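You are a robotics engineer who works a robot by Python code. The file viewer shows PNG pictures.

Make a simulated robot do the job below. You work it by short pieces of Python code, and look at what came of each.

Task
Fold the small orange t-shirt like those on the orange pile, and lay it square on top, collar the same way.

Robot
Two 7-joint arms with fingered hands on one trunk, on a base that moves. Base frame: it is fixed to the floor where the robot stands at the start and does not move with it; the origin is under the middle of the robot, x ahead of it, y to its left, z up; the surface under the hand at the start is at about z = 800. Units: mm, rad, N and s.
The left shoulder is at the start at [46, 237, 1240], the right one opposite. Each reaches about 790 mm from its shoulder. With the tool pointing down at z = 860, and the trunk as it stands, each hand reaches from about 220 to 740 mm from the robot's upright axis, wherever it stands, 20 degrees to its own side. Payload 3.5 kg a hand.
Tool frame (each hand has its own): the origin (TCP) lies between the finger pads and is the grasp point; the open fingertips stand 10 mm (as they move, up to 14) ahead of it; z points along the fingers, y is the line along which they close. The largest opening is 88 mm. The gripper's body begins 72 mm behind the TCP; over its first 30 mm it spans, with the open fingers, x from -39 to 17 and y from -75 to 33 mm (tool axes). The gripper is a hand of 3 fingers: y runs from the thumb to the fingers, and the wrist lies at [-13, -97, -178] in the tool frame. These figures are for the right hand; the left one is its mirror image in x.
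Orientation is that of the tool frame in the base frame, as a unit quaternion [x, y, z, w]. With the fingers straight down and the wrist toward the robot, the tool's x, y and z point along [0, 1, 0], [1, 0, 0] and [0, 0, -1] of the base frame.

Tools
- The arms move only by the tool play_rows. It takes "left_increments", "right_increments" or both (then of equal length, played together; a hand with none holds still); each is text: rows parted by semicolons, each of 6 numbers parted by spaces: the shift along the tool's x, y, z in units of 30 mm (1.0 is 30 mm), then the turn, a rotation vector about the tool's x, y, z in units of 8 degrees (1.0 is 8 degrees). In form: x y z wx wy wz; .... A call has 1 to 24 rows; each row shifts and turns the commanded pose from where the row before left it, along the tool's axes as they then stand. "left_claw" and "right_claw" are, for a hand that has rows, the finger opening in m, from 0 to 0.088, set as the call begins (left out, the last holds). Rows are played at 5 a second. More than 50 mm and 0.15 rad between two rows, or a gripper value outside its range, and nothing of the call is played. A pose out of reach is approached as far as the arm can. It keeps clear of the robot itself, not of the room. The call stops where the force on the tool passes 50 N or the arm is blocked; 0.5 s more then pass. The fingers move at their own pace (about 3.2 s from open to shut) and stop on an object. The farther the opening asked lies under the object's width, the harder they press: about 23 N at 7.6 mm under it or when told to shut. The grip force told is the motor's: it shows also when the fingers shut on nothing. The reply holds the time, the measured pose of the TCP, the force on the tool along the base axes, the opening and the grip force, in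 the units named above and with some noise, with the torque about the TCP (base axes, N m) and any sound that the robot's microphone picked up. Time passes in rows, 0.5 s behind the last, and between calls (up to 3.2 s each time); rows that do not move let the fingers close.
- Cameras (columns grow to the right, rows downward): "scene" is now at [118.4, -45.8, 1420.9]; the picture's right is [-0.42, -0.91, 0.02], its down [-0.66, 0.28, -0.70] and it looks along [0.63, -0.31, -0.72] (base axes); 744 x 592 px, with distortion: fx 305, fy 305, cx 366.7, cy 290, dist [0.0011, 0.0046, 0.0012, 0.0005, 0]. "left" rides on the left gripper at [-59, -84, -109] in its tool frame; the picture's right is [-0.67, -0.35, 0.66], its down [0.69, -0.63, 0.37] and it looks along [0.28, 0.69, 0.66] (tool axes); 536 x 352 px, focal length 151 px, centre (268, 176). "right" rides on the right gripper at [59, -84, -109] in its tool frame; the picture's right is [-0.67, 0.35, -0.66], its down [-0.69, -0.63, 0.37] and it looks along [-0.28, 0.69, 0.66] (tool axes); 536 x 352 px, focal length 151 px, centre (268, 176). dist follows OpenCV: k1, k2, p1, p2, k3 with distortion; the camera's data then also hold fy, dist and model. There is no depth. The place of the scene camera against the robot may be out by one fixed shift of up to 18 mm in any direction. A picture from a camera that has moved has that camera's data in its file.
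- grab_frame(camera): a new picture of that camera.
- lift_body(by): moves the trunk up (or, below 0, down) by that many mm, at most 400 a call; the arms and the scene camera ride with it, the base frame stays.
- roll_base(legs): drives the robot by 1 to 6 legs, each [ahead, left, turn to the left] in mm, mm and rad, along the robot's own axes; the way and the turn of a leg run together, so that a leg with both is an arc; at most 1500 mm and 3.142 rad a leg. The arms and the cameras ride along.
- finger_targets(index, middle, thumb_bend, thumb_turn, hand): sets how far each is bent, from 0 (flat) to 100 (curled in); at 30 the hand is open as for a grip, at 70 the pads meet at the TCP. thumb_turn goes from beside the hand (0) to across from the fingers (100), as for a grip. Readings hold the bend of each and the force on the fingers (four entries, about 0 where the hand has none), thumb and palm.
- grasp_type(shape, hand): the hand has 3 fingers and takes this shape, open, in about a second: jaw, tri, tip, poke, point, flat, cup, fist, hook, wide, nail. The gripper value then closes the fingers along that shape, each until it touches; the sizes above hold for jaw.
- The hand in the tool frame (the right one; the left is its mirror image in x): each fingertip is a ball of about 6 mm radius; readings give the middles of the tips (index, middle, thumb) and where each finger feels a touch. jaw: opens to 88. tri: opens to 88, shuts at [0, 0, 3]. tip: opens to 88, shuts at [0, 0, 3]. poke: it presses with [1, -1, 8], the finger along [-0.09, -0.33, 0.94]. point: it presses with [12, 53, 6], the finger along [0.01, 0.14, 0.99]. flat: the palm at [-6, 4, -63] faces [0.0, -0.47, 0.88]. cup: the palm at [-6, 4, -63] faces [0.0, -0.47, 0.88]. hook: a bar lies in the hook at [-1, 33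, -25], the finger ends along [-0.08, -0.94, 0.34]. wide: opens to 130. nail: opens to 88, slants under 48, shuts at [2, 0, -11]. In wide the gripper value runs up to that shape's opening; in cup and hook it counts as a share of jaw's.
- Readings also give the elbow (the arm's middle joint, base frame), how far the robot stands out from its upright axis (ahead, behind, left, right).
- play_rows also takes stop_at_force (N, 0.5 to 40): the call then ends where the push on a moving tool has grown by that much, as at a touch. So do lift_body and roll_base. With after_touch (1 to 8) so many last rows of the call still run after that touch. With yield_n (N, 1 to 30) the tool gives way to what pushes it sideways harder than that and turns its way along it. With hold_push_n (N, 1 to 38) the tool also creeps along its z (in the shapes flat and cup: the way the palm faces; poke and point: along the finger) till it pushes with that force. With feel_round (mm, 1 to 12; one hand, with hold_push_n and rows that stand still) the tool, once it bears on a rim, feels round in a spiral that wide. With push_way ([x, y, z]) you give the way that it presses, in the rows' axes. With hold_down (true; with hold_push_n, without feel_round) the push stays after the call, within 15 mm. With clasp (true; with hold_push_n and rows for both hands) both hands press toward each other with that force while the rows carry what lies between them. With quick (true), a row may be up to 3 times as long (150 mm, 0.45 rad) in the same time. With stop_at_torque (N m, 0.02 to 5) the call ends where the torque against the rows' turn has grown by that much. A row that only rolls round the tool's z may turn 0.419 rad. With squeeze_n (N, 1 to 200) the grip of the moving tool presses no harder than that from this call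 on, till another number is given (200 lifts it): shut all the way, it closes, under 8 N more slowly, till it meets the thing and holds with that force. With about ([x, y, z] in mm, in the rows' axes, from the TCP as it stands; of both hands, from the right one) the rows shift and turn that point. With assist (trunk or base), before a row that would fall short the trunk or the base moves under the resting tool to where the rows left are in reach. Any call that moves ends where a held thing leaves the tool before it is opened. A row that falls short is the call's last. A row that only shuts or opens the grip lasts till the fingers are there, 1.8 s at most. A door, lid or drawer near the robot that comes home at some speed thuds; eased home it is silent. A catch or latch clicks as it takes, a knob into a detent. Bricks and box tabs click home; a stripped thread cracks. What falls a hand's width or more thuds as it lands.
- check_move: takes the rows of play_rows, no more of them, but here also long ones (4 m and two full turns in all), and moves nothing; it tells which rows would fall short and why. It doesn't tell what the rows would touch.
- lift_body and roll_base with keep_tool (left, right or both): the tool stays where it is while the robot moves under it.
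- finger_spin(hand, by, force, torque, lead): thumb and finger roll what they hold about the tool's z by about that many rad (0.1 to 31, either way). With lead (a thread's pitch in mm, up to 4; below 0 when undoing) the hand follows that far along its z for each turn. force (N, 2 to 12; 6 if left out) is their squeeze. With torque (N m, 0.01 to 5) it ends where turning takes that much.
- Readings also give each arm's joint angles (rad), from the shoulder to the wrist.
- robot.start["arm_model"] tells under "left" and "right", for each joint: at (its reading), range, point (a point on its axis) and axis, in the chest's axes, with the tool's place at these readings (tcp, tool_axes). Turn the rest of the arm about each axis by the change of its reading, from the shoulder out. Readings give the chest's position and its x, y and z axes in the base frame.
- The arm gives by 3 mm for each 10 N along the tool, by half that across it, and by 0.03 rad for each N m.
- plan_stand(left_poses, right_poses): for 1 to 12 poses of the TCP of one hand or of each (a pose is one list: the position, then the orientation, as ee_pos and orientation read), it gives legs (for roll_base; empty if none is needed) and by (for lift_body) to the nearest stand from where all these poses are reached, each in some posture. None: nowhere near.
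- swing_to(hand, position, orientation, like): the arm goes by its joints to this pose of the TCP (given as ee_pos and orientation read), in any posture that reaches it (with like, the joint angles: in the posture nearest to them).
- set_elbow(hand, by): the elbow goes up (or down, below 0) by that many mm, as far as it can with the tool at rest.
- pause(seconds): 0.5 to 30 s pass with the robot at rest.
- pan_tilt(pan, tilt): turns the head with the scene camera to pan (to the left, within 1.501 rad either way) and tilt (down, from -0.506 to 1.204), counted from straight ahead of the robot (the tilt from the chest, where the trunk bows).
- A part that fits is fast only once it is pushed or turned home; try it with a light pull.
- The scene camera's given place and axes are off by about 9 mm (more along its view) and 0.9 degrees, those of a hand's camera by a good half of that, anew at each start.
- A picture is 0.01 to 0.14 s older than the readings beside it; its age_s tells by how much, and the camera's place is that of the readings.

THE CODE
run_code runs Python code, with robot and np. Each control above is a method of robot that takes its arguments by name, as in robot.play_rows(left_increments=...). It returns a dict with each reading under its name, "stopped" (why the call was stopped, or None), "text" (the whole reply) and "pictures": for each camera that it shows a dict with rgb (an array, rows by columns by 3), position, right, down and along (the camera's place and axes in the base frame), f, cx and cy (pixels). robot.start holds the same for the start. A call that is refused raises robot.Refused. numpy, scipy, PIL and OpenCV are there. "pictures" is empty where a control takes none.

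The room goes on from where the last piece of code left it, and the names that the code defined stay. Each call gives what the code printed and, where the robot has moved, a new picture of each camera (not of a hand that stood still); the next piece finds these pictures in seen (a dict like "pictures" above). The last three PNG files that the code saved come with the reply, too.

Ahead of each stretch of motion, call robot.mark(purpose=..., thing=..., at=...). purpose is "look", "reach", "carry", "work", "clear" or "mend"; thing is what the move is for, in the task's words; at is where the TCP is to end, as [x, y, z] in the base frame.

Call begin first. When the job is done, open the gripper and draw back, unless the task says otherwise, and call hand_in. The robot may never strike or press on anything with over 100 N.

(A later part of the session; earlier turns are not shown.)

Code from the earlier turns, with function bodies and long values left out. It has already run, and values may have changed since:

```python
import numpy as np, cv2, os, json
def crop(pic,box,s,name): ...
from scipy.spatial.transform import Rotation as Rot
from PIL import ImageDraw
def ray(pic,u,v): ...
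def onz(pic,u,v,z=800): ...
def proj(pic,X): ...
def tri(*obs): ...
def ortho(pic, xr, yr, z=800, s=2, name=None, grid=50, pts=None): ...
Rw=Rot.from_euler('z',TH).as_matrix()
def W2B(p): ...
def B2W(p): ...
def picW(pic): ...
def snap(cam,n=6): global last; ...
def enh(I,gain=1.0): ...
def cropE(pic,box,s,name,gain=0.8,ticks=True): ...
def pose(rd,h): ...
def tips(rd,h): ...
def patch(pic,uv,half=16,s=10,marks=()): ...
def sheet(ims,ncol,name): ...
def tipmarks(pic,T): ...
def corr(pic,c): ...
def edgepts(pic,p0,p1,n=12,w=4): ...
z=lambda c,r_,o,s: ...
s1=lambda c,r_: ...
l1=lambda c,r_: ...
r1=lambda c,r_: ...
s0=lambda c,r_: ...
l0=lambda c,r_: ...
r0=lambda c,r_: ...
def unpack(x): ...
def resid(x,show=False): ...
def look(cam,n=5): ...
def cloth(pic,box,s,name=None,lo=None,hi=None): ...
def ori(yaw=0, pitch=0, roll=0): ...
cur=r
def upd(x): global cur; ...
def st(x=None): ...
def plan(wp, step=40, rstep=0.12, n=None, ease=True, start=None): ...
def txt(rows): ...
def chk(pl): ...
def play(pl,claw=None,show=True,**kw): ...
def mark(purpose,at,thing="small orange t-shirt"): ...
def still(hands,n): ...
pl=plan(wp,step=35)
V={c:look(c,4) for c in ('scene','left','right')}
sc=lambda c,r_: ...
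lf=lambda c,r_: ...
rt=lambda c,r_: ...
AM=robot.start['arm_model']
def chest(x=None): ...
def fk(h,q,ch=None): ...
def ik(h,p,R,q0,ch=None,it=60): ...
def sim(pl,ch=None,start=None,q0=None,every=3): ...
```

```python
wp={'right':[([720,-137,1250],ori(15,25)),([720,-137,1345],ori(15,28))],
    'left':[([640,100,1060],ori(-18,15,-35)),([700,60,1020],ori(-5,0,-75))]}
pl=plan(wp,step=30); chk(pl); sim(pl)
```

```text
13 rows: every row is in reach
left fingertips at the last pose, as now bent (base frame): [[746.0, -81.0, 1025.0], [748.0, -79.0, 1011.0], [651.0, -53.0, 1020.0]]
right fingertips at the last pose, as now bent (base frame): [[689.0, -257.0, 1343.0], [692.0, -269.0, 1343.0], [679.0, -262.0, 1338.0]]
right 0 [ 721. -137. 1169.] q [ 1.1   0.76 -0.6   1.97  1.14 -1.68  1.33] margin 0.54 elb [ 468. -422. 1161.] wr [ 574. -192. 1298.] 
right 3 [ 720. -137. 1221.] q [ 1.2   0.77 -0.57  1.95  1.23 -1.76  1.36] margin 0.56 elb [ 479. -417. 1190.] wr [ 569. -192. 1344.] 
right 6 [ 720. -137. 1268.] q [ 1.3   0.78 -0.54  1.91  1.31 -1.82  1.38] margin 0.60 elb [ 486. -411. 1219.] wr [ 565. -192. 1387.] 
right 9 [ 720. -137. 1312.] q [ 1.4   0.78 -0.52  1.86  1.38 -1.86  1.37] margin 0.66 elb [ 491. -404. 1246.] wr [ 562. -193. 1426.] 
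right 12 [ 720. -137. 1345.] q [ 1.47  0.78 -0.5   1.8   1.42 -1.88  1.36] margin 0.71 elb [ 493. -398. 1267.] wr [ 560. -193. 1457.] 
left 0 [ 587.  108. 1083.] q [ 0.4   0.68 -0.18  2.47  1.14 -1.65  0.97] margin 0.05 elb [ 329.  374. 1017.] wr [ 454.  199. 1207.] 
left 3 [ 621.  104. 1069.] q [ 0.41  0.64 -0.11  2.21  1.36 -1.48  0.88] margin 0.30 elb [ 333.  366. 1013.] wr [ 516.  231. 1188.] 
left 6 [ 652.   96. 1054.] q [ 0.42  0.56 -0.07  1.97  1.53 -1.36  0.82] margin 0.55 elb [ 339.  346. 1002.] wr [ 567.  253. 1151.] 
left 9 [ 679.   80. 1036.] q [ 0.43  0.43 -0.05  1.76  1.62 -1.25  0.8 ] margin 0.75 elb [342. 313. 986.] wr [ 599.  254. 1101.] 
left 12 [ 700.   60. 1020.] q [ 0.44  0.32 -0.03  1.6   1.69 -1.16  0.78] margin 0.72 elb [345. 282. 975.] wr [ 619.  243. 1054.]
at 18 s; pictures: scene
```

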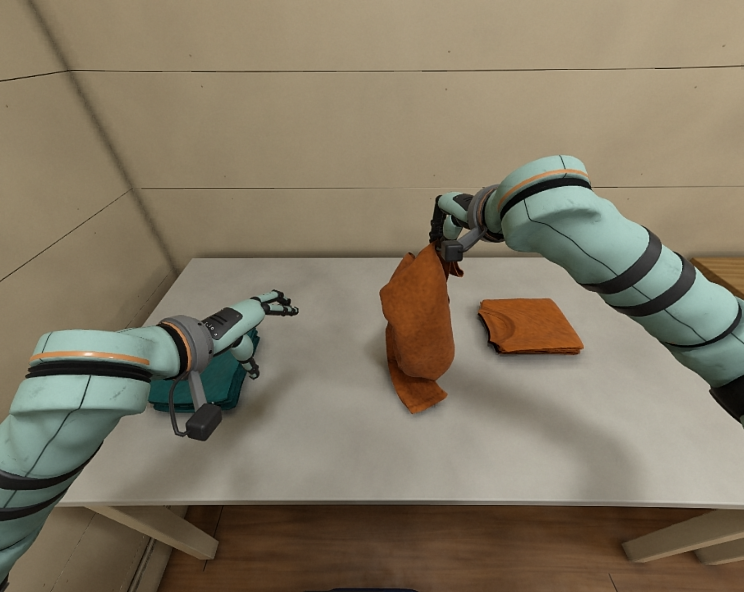

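```python
mark('work',[720,-137,1345])
play(pl,claw={'left':65})
V={c:look(c,4) for c in ('scene','left','right')}
cropE(V['scene'],(320,80,520,380),4,'a.png')
cropE(V['left'],(60,0,400,300),3.5,'b.png')
```

```text
t 20.8 stopped None
  left [ 699.9   59.6 1019.8] y [ 1.   -0.09  0.01] z [-0.09 -0.96 -0.26] F [3.2 3.1 0. ] open 65.6 grip 0.1 ff [0.0, 0.0, 0.0, 0.0, 0.0, 0.1] q [0.43, 0.32, -0.03, 1.61, 1.7, -1.16, 0.78] elb [342. 282. 975.]
  right [ 720.5 -136.9 1345.6] y [0.85 0.23 0.47] z [ 0.45  0.12 -0.88] F [2.2 1.5 1.3] open 0.0 grip 23.1 ff [0.0, 0.0, 0.0, 0.0, 0.0, 0.0] q [1.49, 0.79, -0.51, 1.8, 1.43, -1.88, 1.37] elb [ 492. -400. 1271.]
   ["left joints allow a turn about the tool's z of: [1.571, -2.094]", "right joints allow a turn about the tool's z of: [1.222, -2.094]"]
at 22 s; pictures: scene, right, left, a.png, b.png
```

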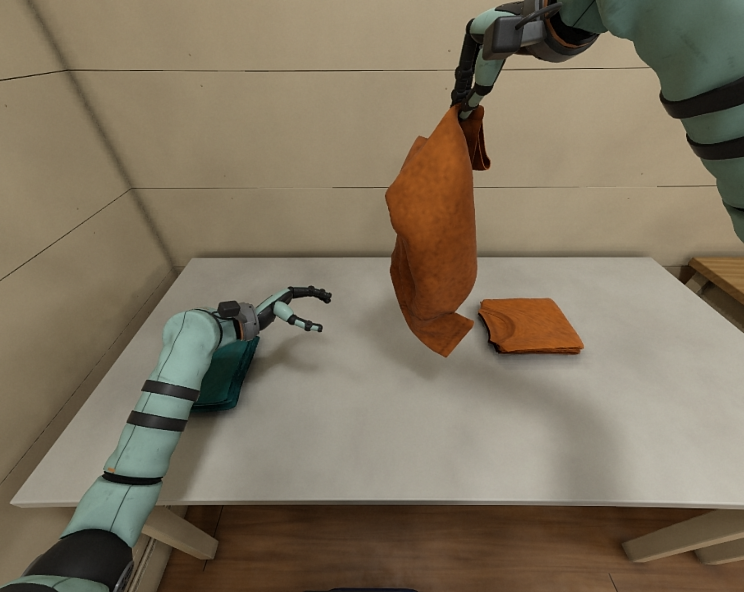

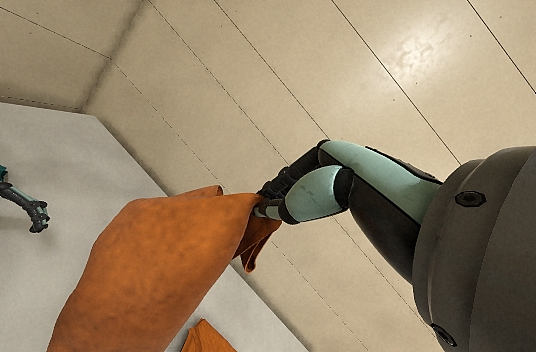

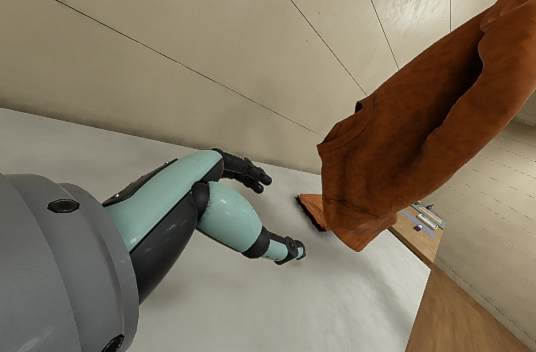

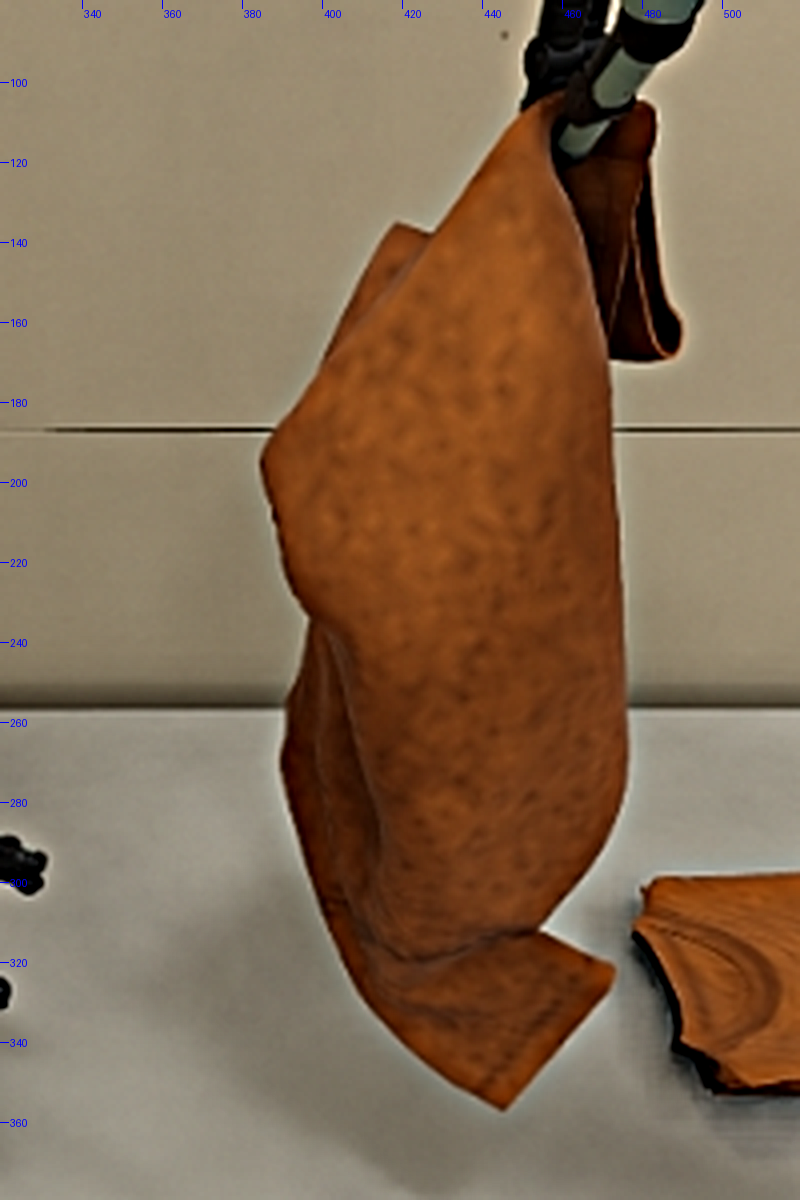

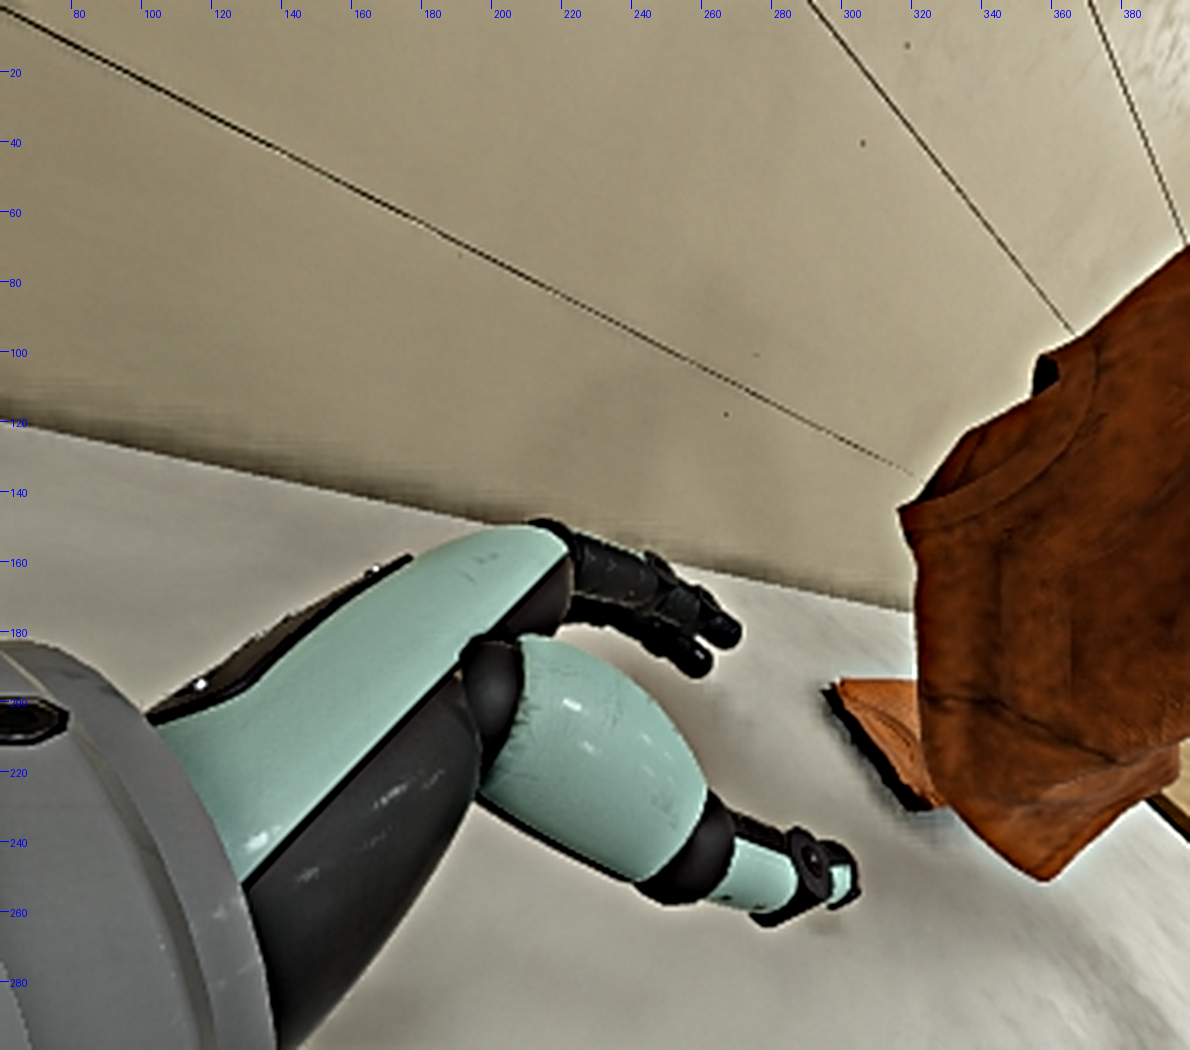

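```python
def epi(pa,uv,pb,dmin=100,dmax=900):
    o,d=ray(pa,*uv); X=o+np.outer(np.linspace(dmin,dmax,200),d); return X,proj(pb,X)
def view(pic,box,s,name=None,lines=(),pts=(),gam=0.7,gain=0.8):
    q=dict(pic); q['rgb']=(255*(pic['rgb']/255.)**gam).astype(np.uint8)
    im=cropE(q,box,s,None,gain); D=ImageDraw.Draw(im)
    f=lambda uv:((uv[0]+.5-box[0])*s,(uv[1]+.5-box[1])*s)
    for k,L in enumerate(lines):
        L=[f(p) for p in L if p[0]>-500]; D.line(L,fill=[(0,255,0),(0,255,255),(255,0,255),(255,255,0),(0,0,255),(255,255,255)][k%6])
    for k,p in enumerate(pts):
        c,rr=f(p); D.ellipse([c-4,rr-4,c+4,rr+4],outline=(0,255,0)); D.text((c+5,rr),str(k),fill=(0,255,0))
    if name: im.save(name)
    return im
L=[epi(V['left'],uv,V['scene'])[1] for uv in [(317,145),(322,197),(358,251),(357,101),(378,217),(397,222)]]
view(V['scene'],(370,220,490,365),7,'a.png',L)
view(V['left'],(290,70,440,265),6,'b.png',gam=0.55)
```

```text
at 22 s; pictures: a.png, b.png
```

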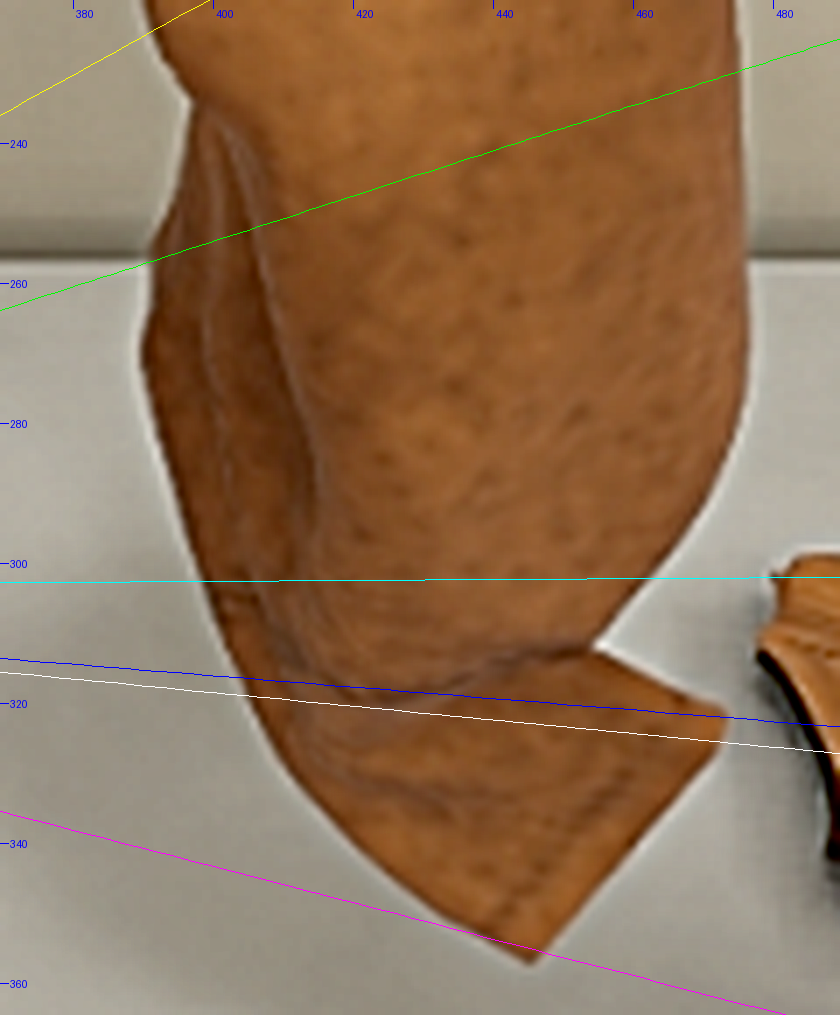

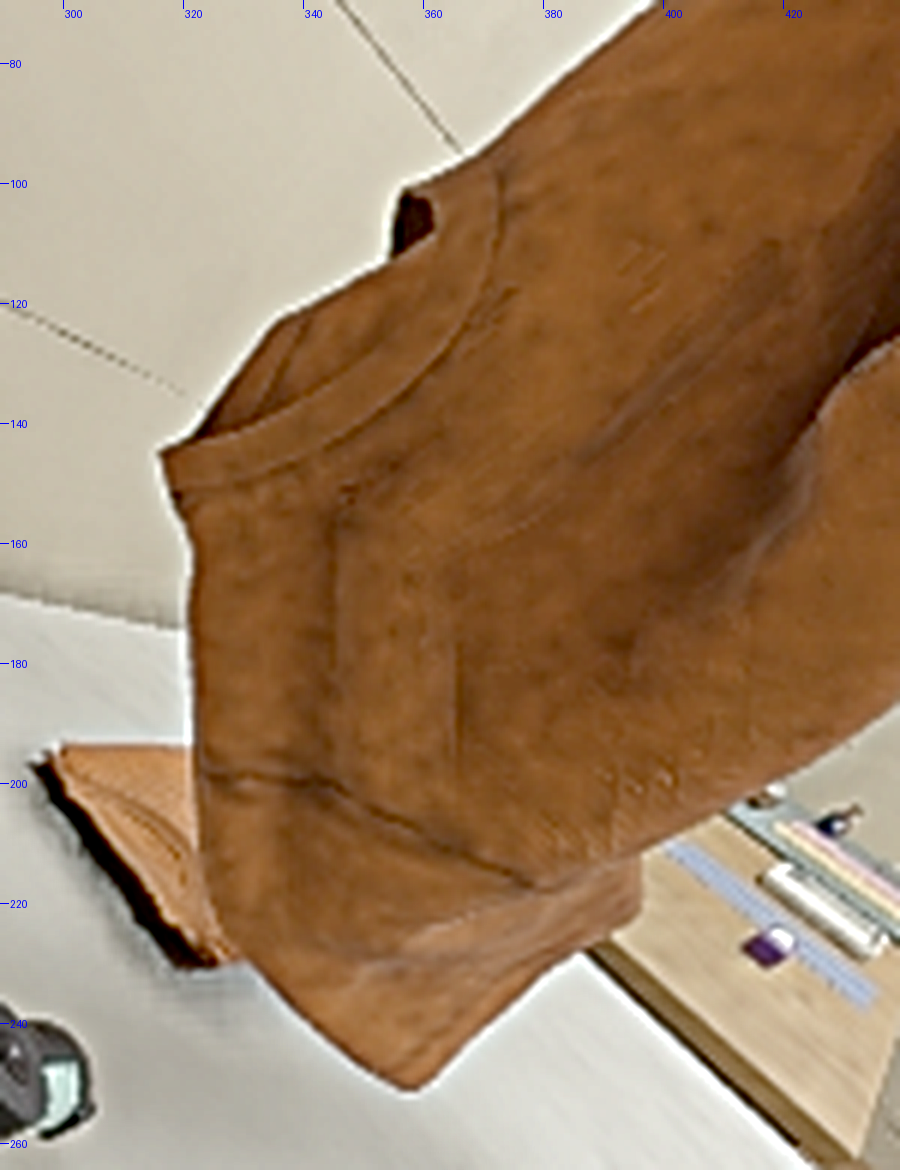

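```python
print('HPS',tri((V['left'],317,145),(V['scene'],391,257)))
print('seam top',tri((V['left'],322,197.5),(V['scene'],400,303.5)))
print('tip',tri((V['left'],358,251),(V['scene'],445,356.5)))
print('sleeve low',tri((V['left'],396,221),(V['scene'],473,323)))
print('seam mid',tri((V['left'],345,201),(V['scene'],406,305)))
print('seam pit',tri((V['left'],378,217),(V['scene'],412,316)))
print('edge',tri((V['left'],321,170),(V['scene'],392,279)), tri((V['left'],325,224),(V['scene'],410,329)))
print(V['left']['position'],V['scene']['position'])
```

```text
HPS (array([ 801.5,  -71.9, 1068.1]), [0.1, 0.1])
seam top (array([ 738. ,  -89.5, 1000.9]), [0.5, 0.5])
tip (array([ 650.6, -171.5,  947.7]), [1.4, 1.4])
sleeve low (array([ 657.3, -206.9, 1030.2]), [1.4, 1.4])
seam mid (array([ 709.5,  -96.9, 1023.8]), [0.2, 0.2])
seam pit (array([ 665.6, -101.9, 1039.7]), [0.9, 0.9])
edge (array([ 765.2,  -73.2, 1040.5]), [0.4, 0.4]) (array([ 708. , -110.1,  960.6]), [1.8, 1.8])
[ 631.94392252  156.73507074 1104.20002935] [ 303.52214652  -27.40510626 1425.8784192 ]
at 22 s; pictures: none, as the robot has not moved
```

```python
wp={'right':[([690,-110,1365],ori(88,28))],
    'left':[([655,35,1000],ori(0,0,-98))]}
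pl=plan(wp,step=30,rstep=0.11); chk(pl); sim(pl)
```

```text
13 rows: every row is in reach
left fingertips at the last pose, as now bent (base frame): [[689.0, -92.0, 1006.0], [688.0, -93.0, 992.0], [612.0, -78.0, 1001.0]]
right fingertips at the last pose, as now bent (base frame): [[655.0, -225.0, 1363.0], [668.0, -226.0, 1363.0], [657.0, -237.0, 1357.0]]
right 0 [ 719. -136. 1346.] q [ 1.47  0.79 -0.49  1.79  1.44 -1.83  1.29] margin 0.72 elb [ 492. -401. 1266.] wr [ 563. -200. 1458.] 
right 3 [ 712. -129. 1351.] q [ 1.4   0.78 -0.35  1.72  1.61 -1.66  0.88] margin 0.79 elb [ 491. -406. 1248.] wr [ 583. -239. 1463.] 
right 6 [ 704. -122. 1356.] q [ 1.39  0.73 -0.26  1.57  1.88 -1.64  0.51] margin 0.95 elb [ 495. -396. 1241.] wr [ 616. -267. 1468.] 
right 9 [ 696. -116. 1361.] q [ 1.44  0.66 -0.21  1.34  2.19 -1.76  0.21] margin 0.67 elb [ 504. -375. 1249.] wr [ 659. -281. 1473.] 
right 12 [ 690. -110. 1365.] q [ 1.53  0.6  -0.22  1.1   2.46 -1.96  0.04] margin 0.40 elb [ 510. -350. 1270.] wr [ 697. -279. 1476.] 
left 0 [ 698.   59. 1019.] q [ 0.43  0.31 -0.03  1.6   1.71 -1.15  0.76] margin 0.71 elb [342. 279. 973.] wr [ 617.  242. 1049.] 
left 3 [ 687.   52. 1014.] q [ 0.36  0.25 -0.01  1.62  1.74 -1.11  0.71] margin 0.65 elb [324. 266. 960.] wr [ 602.  236. 1026.] 
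left 6 [ 676.   46. 1009.] q [ 0.3   0.19  0.01  1.63  1.78 -1.07  0.65] margin 0.59 elb [305. 250. 949.] wr [ 586.  229. 1004.] 
left 9 [ 664.   40. 1004.] q [ 0.25  0.12  0.02  1.63  1.84 -1.05  0.58] margin 0.52 elb [287. 232. 941.] wr [571. 219. 981.] 
left 12 [ 655.   35. 1000.] q [ 0.2   0.06  0.04  1.63  1.89 -1.03  0.52] margin 0.46 elb [272. 216. 936.] wr [558. 209. 963.]
at 22 s; pictures: scene
```

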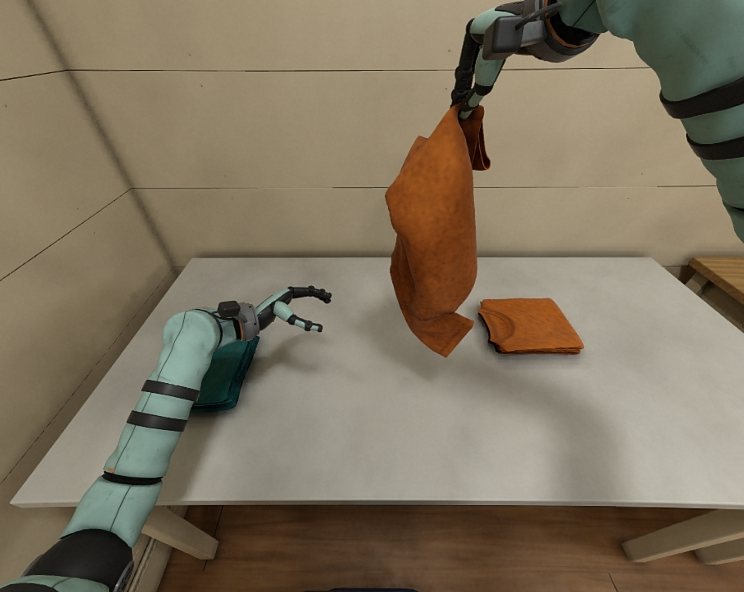

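```python
wp={'right':[([690,-85,1365],ori(88,28))],
    'left':[([657,55,1003],ori(0,0,-98))]}
pl=plan(wp,step=30,rstep=0.11); x=chk(pl)
if 'every row is in reach' in x['text']:
    mark('reach',[650,-70,1030])
    play(pl,claw={'left':60})
    V={c:look(c,4) for c in ('scene','left')}
    view(V['scene'],(280,50,520,400),3.5,'a.png')
    view(V['left'],(230,0,536,300),4,'b.png',gam=0.6)
```

```text
13 rows: every row is in reach
left fingertips at the last pose, as now bent (base frame): [[694.0, -72.0, 1009.0], [693.0, -73.0, 995.0], [618.0, -59.0, 1004.0]]
right fingertips at the last pose, as now bent (base frame): [[659.0, -201.0, 1363.0], [672.0, -201.0, 1363.0], [662.0, -212.0, 1357.0]]
t 24.7 stopped None
  left [ 657.2   55.2 1003.6] y [ 1.    0.01 -0.  ] z [ 0.01 -0.99  0.13] F [ 3.   1.3 -2. ] open 60.9 grip 0.1 ff [0.0, 0.0, 0.0, 0.1, 0.1, 0.0] q [0.2, 0.23, -0.07, 1.64, 2.01, -0.89, 0.47] elb [273. 263. 944.]
  right [ 690.1  -84.9 1364.7] y [0.03 0.88 0.47] z [ 0.01  0.47 -0.88] F [0.4 0.9 0.2] open 0.0 grip 22.7 ff [0.0, 0.0, 0.0, 0.0, 0.0, 0.0] q [1.54, 0.55, -0.21, 1.11, 2.4, -1.93, 0.05] elb [ 513. -334. 1270.]
   ["left joints allow a turn about the tool's z of: [1.396, -2.269]", "right joints allow a turn about the tool's z of: [2.793, -0.524]"]
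at 26 s; pictures: scene, right, left, a.png, b.png
```

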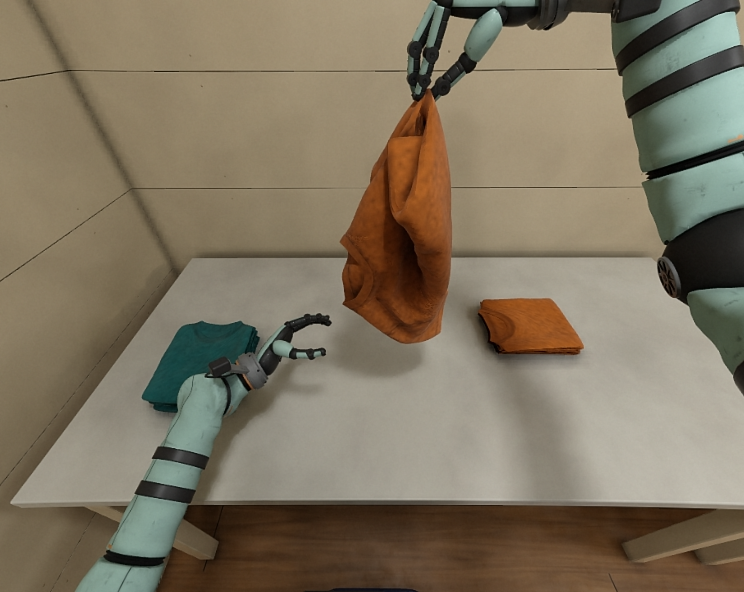

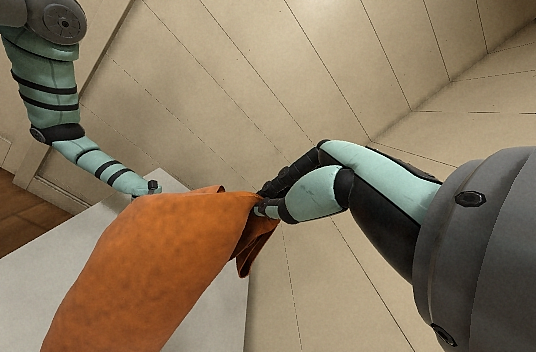

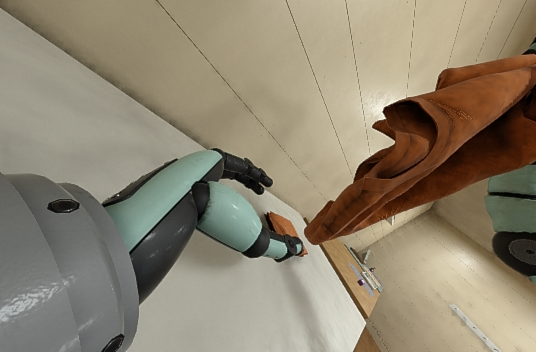

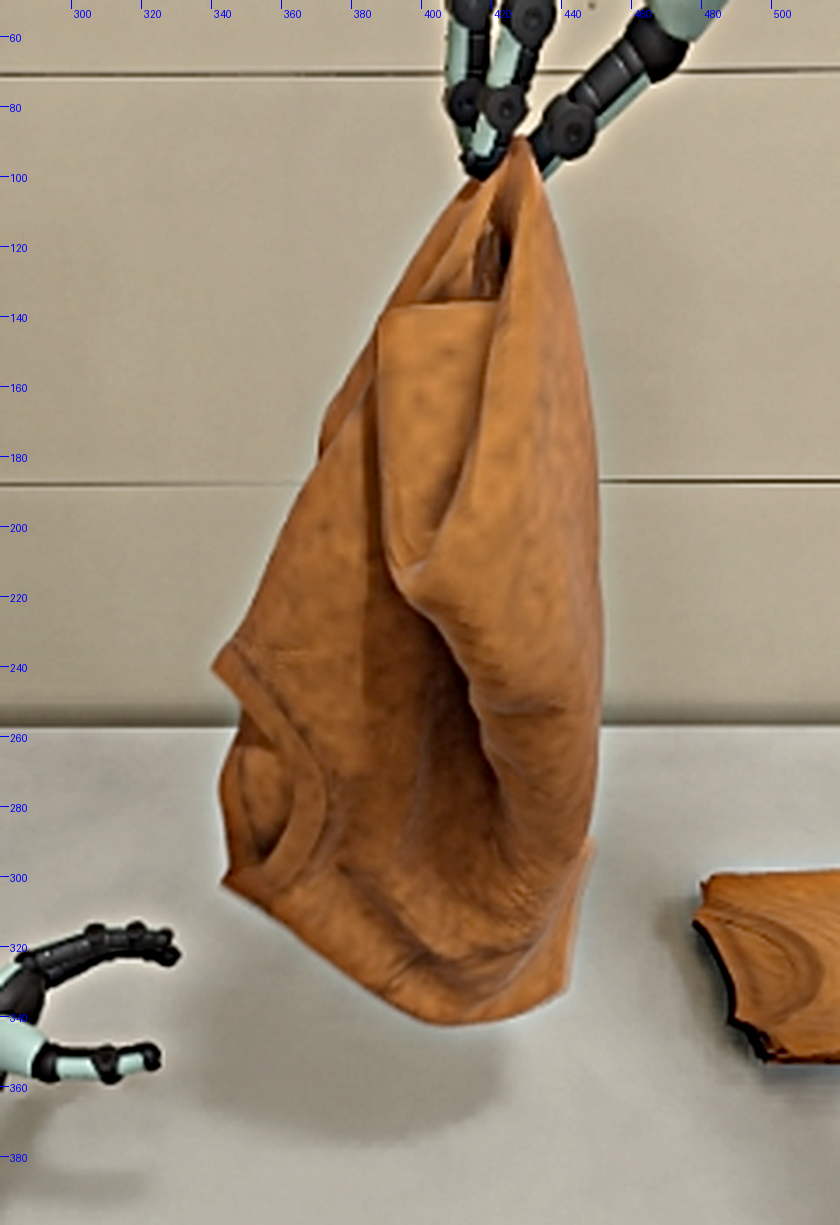

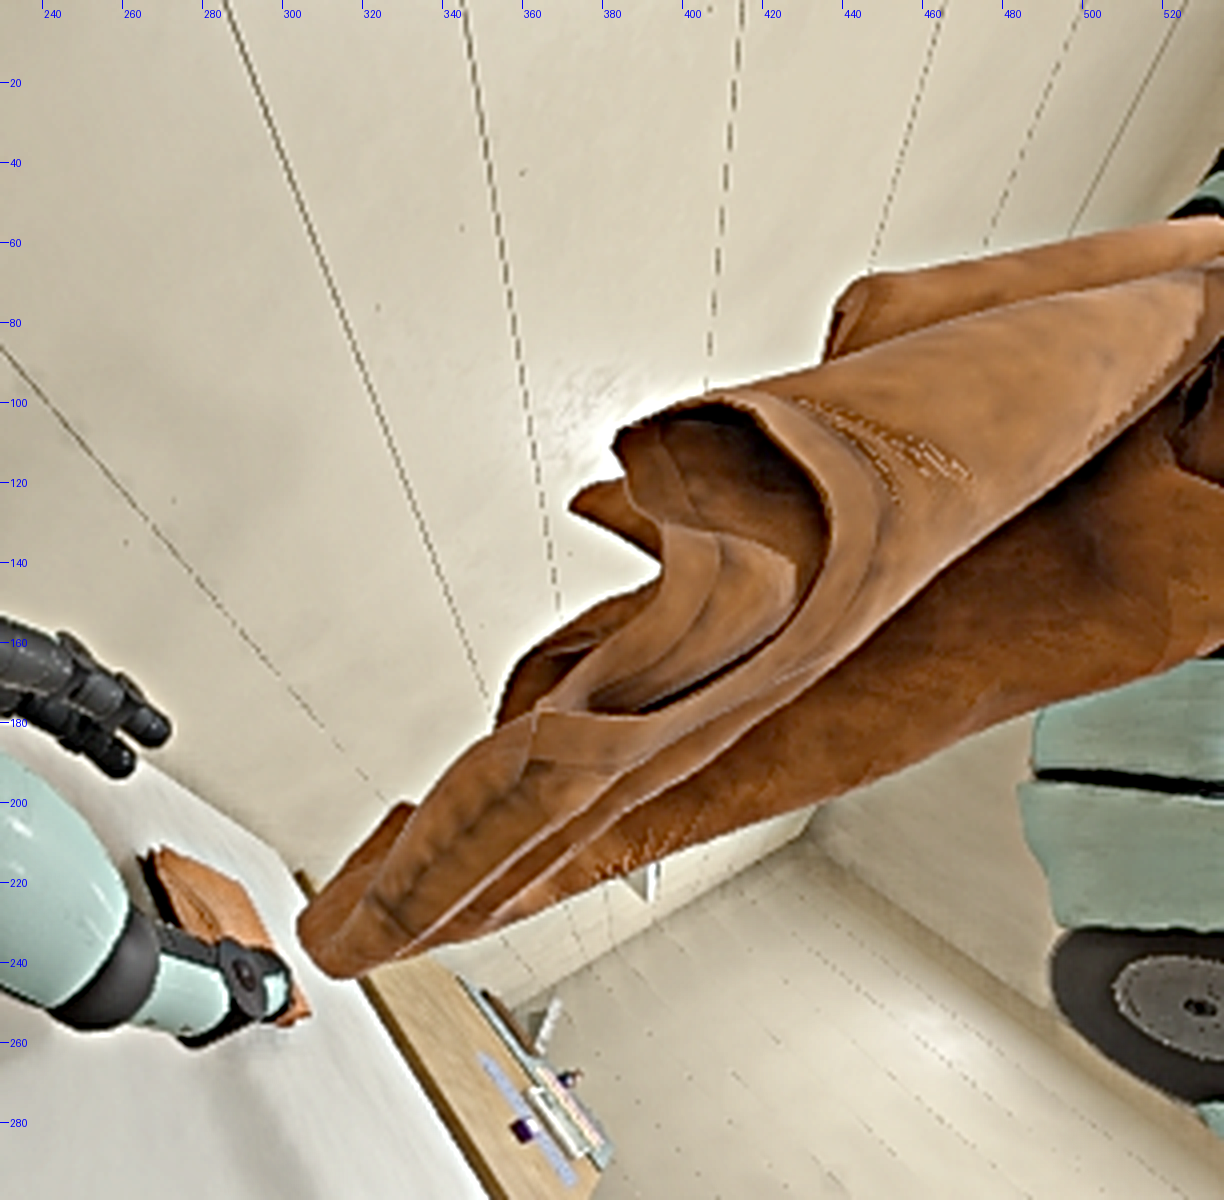

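```python
H1=tri((V['left'],364,176.5),(V['scene'],343,301)); print('HPS',H1)
S_=tri((V['left'],322.5,224),(V['scene'],387,331.5)); print('seam',S_)
print('HPS2',tri((V['left'],408,98),(V['scene'],341,240)))
print('seam in',tri((V['left'],335,232),(V['scene'],398,322)))
L=[epi(V['left'],uv,V['scene'],50,600)[1] for uv in [(364,176.5),(322.5,224),(335,232),(408,98),(340,205)]]
view(V['scene'],(330,220,460,350),7,'a.png',L)
```

```text
HPS (array([ 652. ,   13.3, 1089.5]), [0.9, 0.9])
seam (array([ 658.3,  -58.4, 1016.3]), [4.7, 4.7])
HPS2 (array([ 691.8,   14.2, 1178.8]), [0.3, 0.3])
seam in (array([ 654.7,  -78.7, 1029.1]), [6.2, 6.2])
at 26 s; pictures: a.png
```

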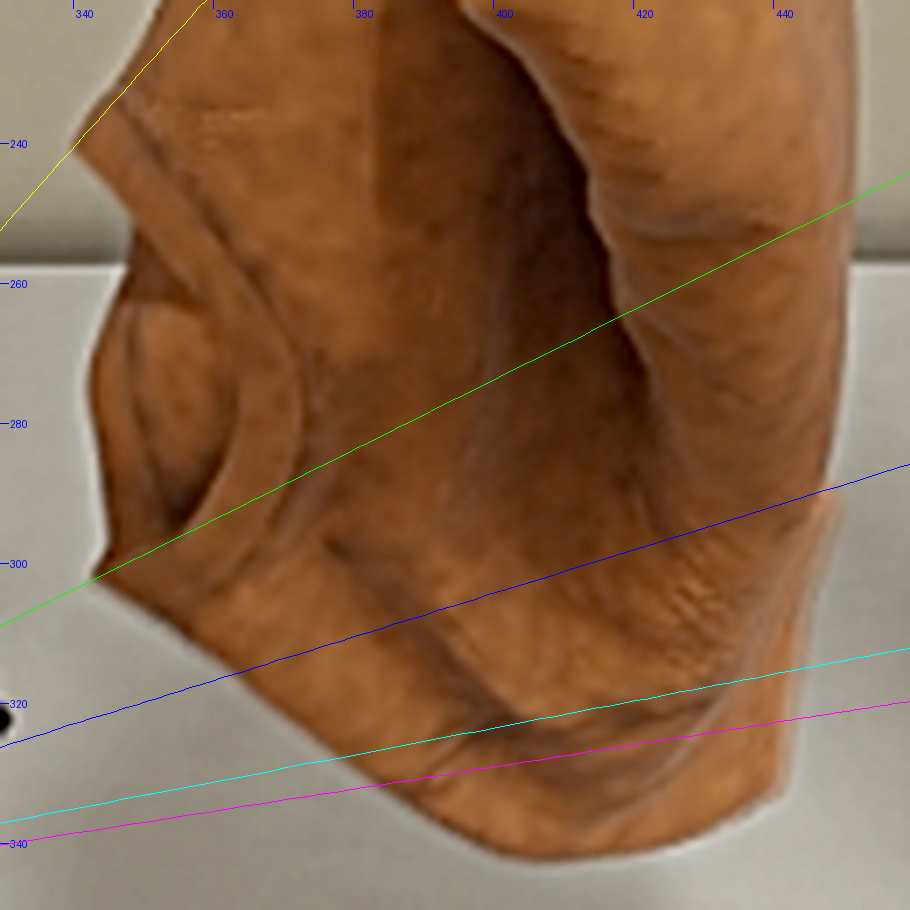

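```python
pl=plan({'left':[([660,-59,1038],ori(0,0,-106))]},step=25); x=chk(pl)
if 'every row is in reach' in x['text']:
    mark('reach',[660,-59,1038])
    play(pl)
    V={c:look(c,3) for c in ('scene','left')}
    view(V['scene'],(300,220,460,370),5,'a.png',pts=proj(V['scene'],tips(cur,'left')))
    view(V['left'],(200,60,460,300),4,'b.png',gam=0.6)
```

```text
6 rows: every row is in reach
left fingertips at the last pose, as now bent (base frame): [[674.0, -184.0, 1044.0], [673.0, -187.0, 1031.0], [603.0, -172.0, 1039.0]]
t 27.1 stopped None
  left [ 659.3  -59.5 1038.4] y [ 1. -0. -0.] z [-0.   -0.96  0.28] F [ 3.1  2.2 -1.4] open 60.9 grip 0.0 ff [0.0, 0.1, 0.1, 0.0, 0.0, 0.0] q [0.31, 0.18, -0.37, 1.62, 2.04, -0.48, 0.3] elb [303. 233. 948.]
  right [ 690.4  -85.7 1364.6] y [0.03 0.88 0.47] z [ 0.01  0.47 -0.88] F [1.4 1.5 0.5] open 0.0 grip 22.7 ff [0.0, 0.0, 0.0, 0.1, 0.0, 0.0] q [1.54, 0.55, -0.21, 1.11, 2.4, -1.93, 0.05] elb [ 513. -336. 1269.]
   ["left joints allow a turn about the tool's z of: [0.349, -2.443]"]
at 27 s; pictures: scene, left, a.png, b.png
```

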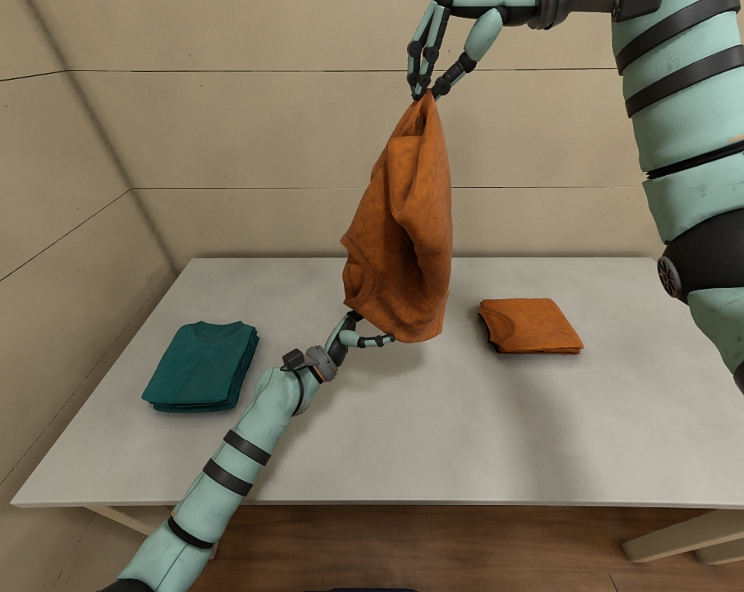

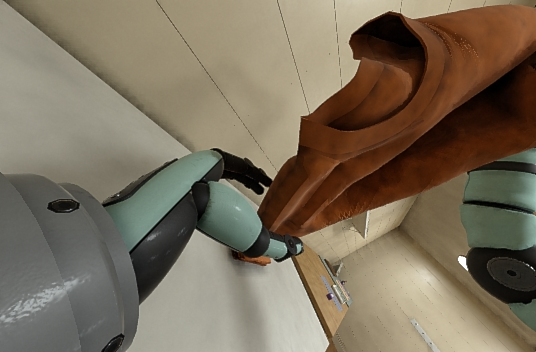

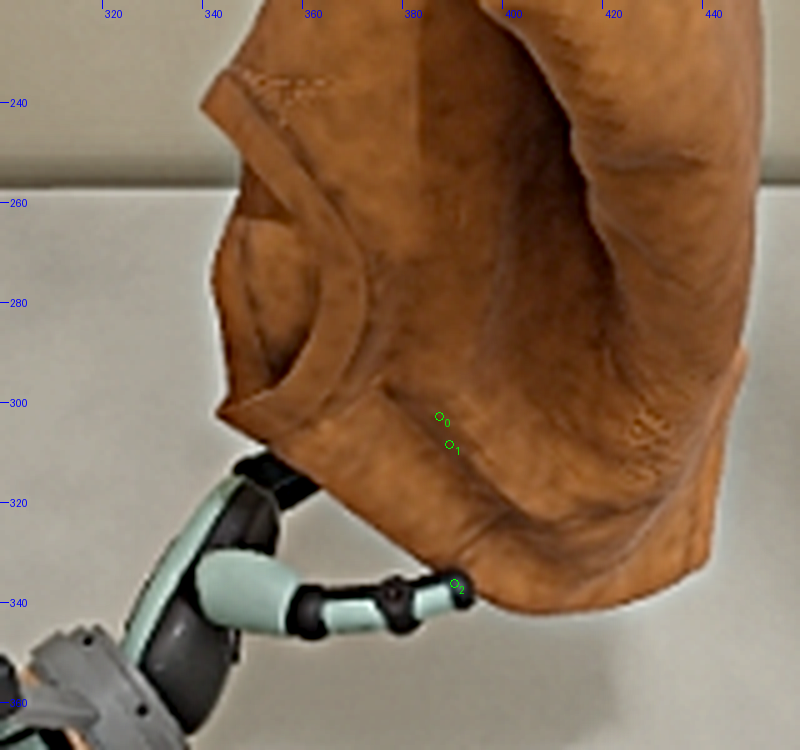

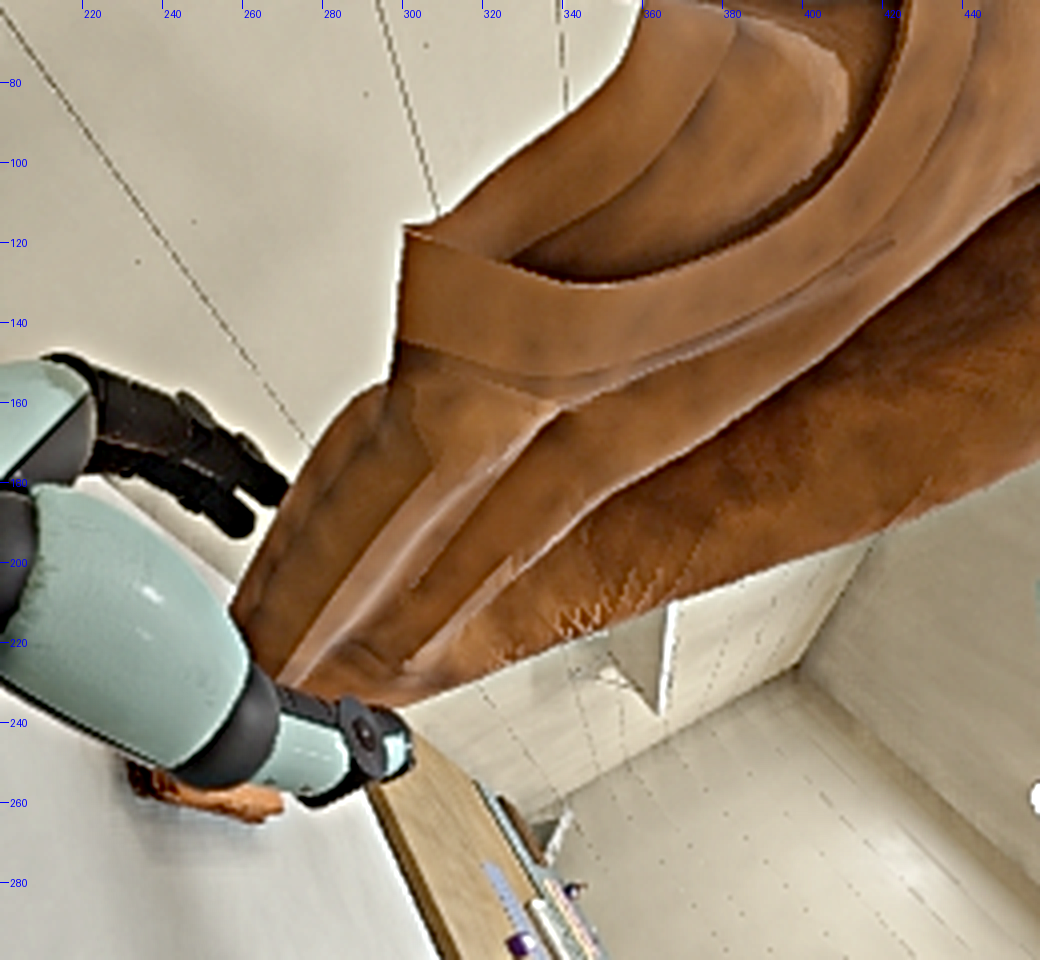

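```python
play(still(['left'],1),claw={'left':0})
wp={'left':[([675,30,1130],ori(0,5,-70)),([690,65,1240],ori(-5,15,-35)),([700,50,1335],ori(-10,25,-8))],
    'right':[([690,-150,1345],ori(80,35)),([690,-205,1270],ori(65,42,10)),([690,-200,1165],ori(50,45,25))]}
pl=plan(wp,step=32,rstep=0.12); x=chk(pl); sim(pl)
V={c:look(c,3) for c in ('left',)}
view(V['left'],(200,60,460,300),4,'b.png',gam=0.6)
```

```text
t 30.4 stopped None
  left [ 659.5  -59.5 1038.7] y [ 1. -0. -0.] z [-0.   -0.96  0.28] F [ 2.3  1.7 -1.8] open 0.0 grip 22.4 ff [0.0, 0.0, 0.1, 0.1, 0.0, 0.0] q [0.31, 0.18, -0.37, 1.62, 2.04, -0.48, 0.31] elb [303. 234. 948.]
  right [ 690.4  -85.4 1364.6] y [0.03 0.88 0.47] z [ 0.01  0.47 -0.88] F [1.4 1.4 0.4] open 0.0 grip 23.2 ff [0.1, 0.0, 0.1, 0.0, 0.0, 0.0] q [1.54, 0.55, -0.21, 1.11, 2.4, -1.93, 0.05] elb [ 513. -336. 1270.]
   ["left joints allow a turn about the tool's z of: [0.349, -2.443]"]
16 rows: every row is in reach
left fingertips at the last pose, as now bent (base frame): [[699.0, -81.0, 1333.0], [701.0, -67.0, 1331.0], [691.0, -73.0, 1329.0]]
right fingertips at the last pose, as now bent (base frame): [[641.0, -311.0, 1167.0], [653.0, -318.0, 1163.0], [638.0, -319.0, 1157.0]]
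left 0 [ 661.  -49. 1046.] q [ 0.35  0.27 -0.42  1.67  1.96 -0.42  0.4 ] margin 0.67 elb [316. 260. 956.] wr [564. 122. 994.] 
left 3 [ 669.    6. 1095.] q [ 0.54  0.73 -0.54  1.91  1.28 -0.4   1.29] margin 0.60 elb [ 363.  372. 1038.] wr [ 571.  183. 1098.] 
left 6 [ 678.   39. 1149.] q [ 0.73  0.92 -0.49  2.01  1.29 -0.78  1.52] margin 0.50 elb [ 393.  406. 1108.] wr [ 575.  205. 1205.] 
left 9 [ 686.   62. 1211.] q [ 1.02  1.07 -0.55  2.01  1.44 -1.08  1.54] margin 0.50 elb [ 420.  415. 1190.] wr [ 573.  201. 1305.] 
left 12 [ 694.   63. 1276.] q [ 1.35  1.08 -0.66  1.96  1.52 -1.4   1.56] margin 0.55 elb [ 447.  393. 1262.] wr [ 561.  164. 1392.] 
left 15 [ 700.   50. 1335.] q [ 1.61  1.   -0.77  1.88  1.53 -1.65  1.56] margin 0.64 elb [ 467.  355. 1316.] wr [ 547.  115. 1452.] 
right 0 [ 690.  -92. 1364.] q [ 1.52  0.56 -0.2   1.12  2.4  -1.92  0.05] margin 0.47 elb [ 513. -339. 1265.] wr [ 695. -263. 1474.] 
right 3 [ 690. -128. 1355.] q [ 1.4   0.63 -0.13  1.26  2.37 -1.85  0.07] margin 0.50 elb [ 505. -371. 1236.] wr [ 681. -305. 1453.] 
right 6 [ 690. -162. 1337.] q [ 1.26  0.68 -0.05  1.38  2.34 -1.78  0.07] margin 0.53 elb [ 491. -399. 1202.] wr [ 667. -345. 1422.] 
right 9 [ 690. -199. 1294.] q [ 1.06  0.69  0.04  1.49  2.3  -1.7   0.06] margin 0.56 elb [ 466. -423. 1152.] wr [ 656. -386. 1365.] 
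right 12 [ 690. -205. 1235.] q [ 0.86  0.62  0.1   1.59  2.22 -1.59  0.03] margin 0.64 elb [ 438. -422. 1094.] wr [ 647. -395. 1290.] 
right 15 [ 690. -200. 1165.] q [ 0.68  0.51  0.13  1.62  2.15 -1.52 -0.05] margin 0.72 elb [ 406. -406. 1042.] wr [ 641. -393. 1207.]
at 31 s; pictures: scene, left, b.png
```

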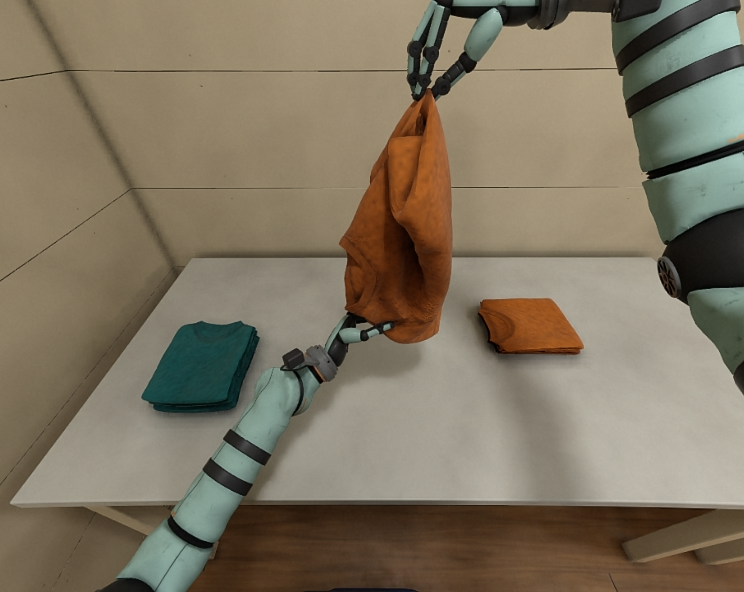

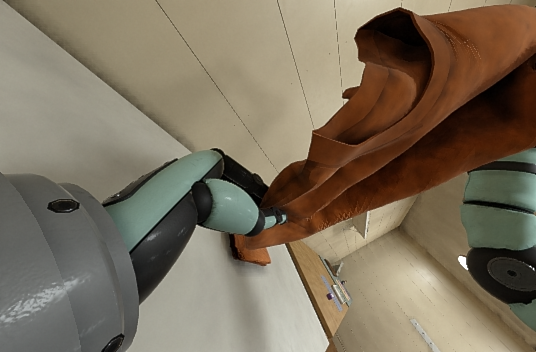

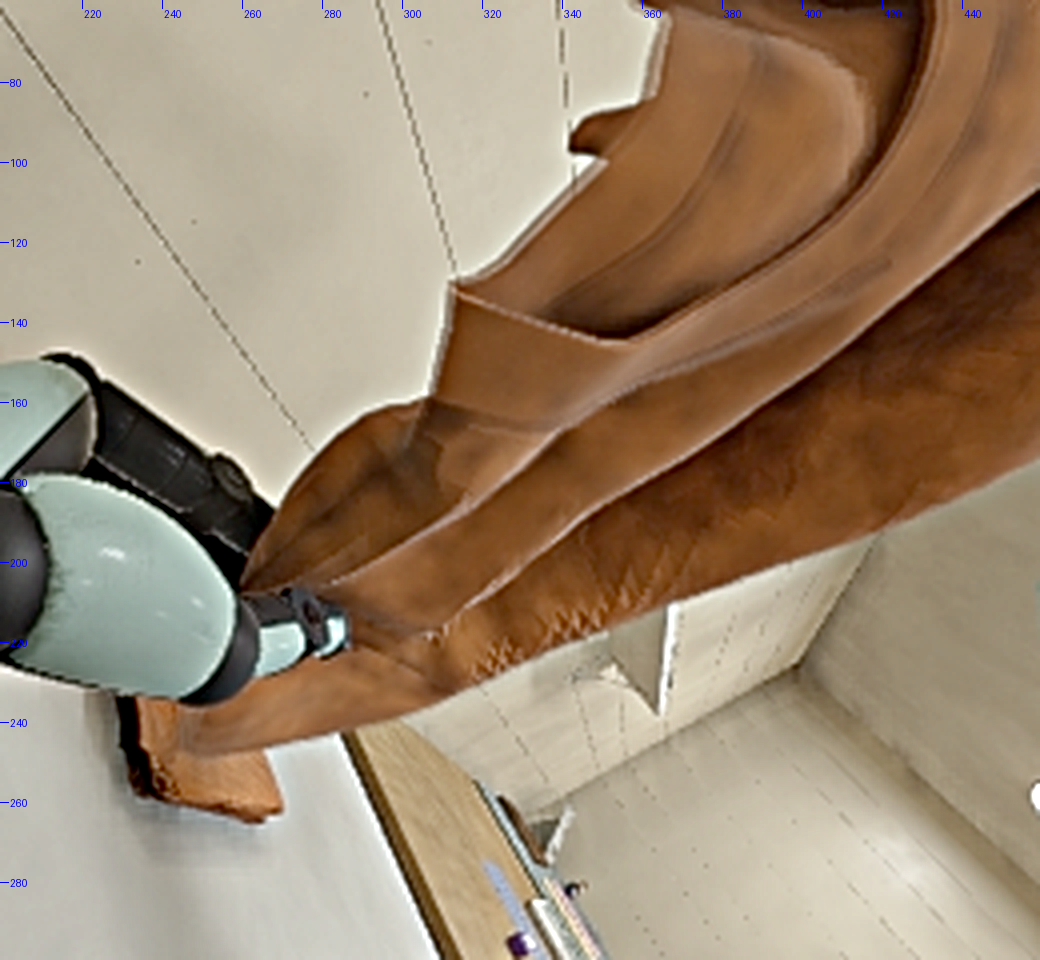

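```python
mark('work',[700,50,1335])
play(pl)
V={c:look(c,3) for c in ('scene',)}
view(V['scene'],(230,70,560,400),3,'a.png')
```

```text
t 35.1 stopped None
  left [ 699.5   49.8 1334.9] y [ 0.89 -0.16  0.42] z [ 0.39 -0.21 -0.9 ] F [ 2.6 -1.8 -0.7] open 0.0 grip 23.1 ff [0.1, 0.0, 0.0, 0.0, 0.0, 0.1] q [1.61, 1.0, -0.75, 1.88, 1.54, -1.67, 1.56] elb [ 466.  354. 1315.]
  right [ 689.6 -199.8 1164.7] y [0.46 0.54 0.71] z [ 0.09  0.76 -0.64] F [2.  1.7 0.8] open 0.0 grip 22.5 ff [0.1, 0.1, 0.0, 0.1, 0.1, 0.1] q [0.68, 0.52, 0.13, 1.64, 2.14, -1.52, -0.03] elb [ 406. -408. 1041.]
   ["left joints allow a turn about the tool's z of: [2.094, -1.745]", "right joints allow a turn about the tool's z of: [2.967, -1.047]"]
at 36 s; pictures: scene, right, left, a.png
```

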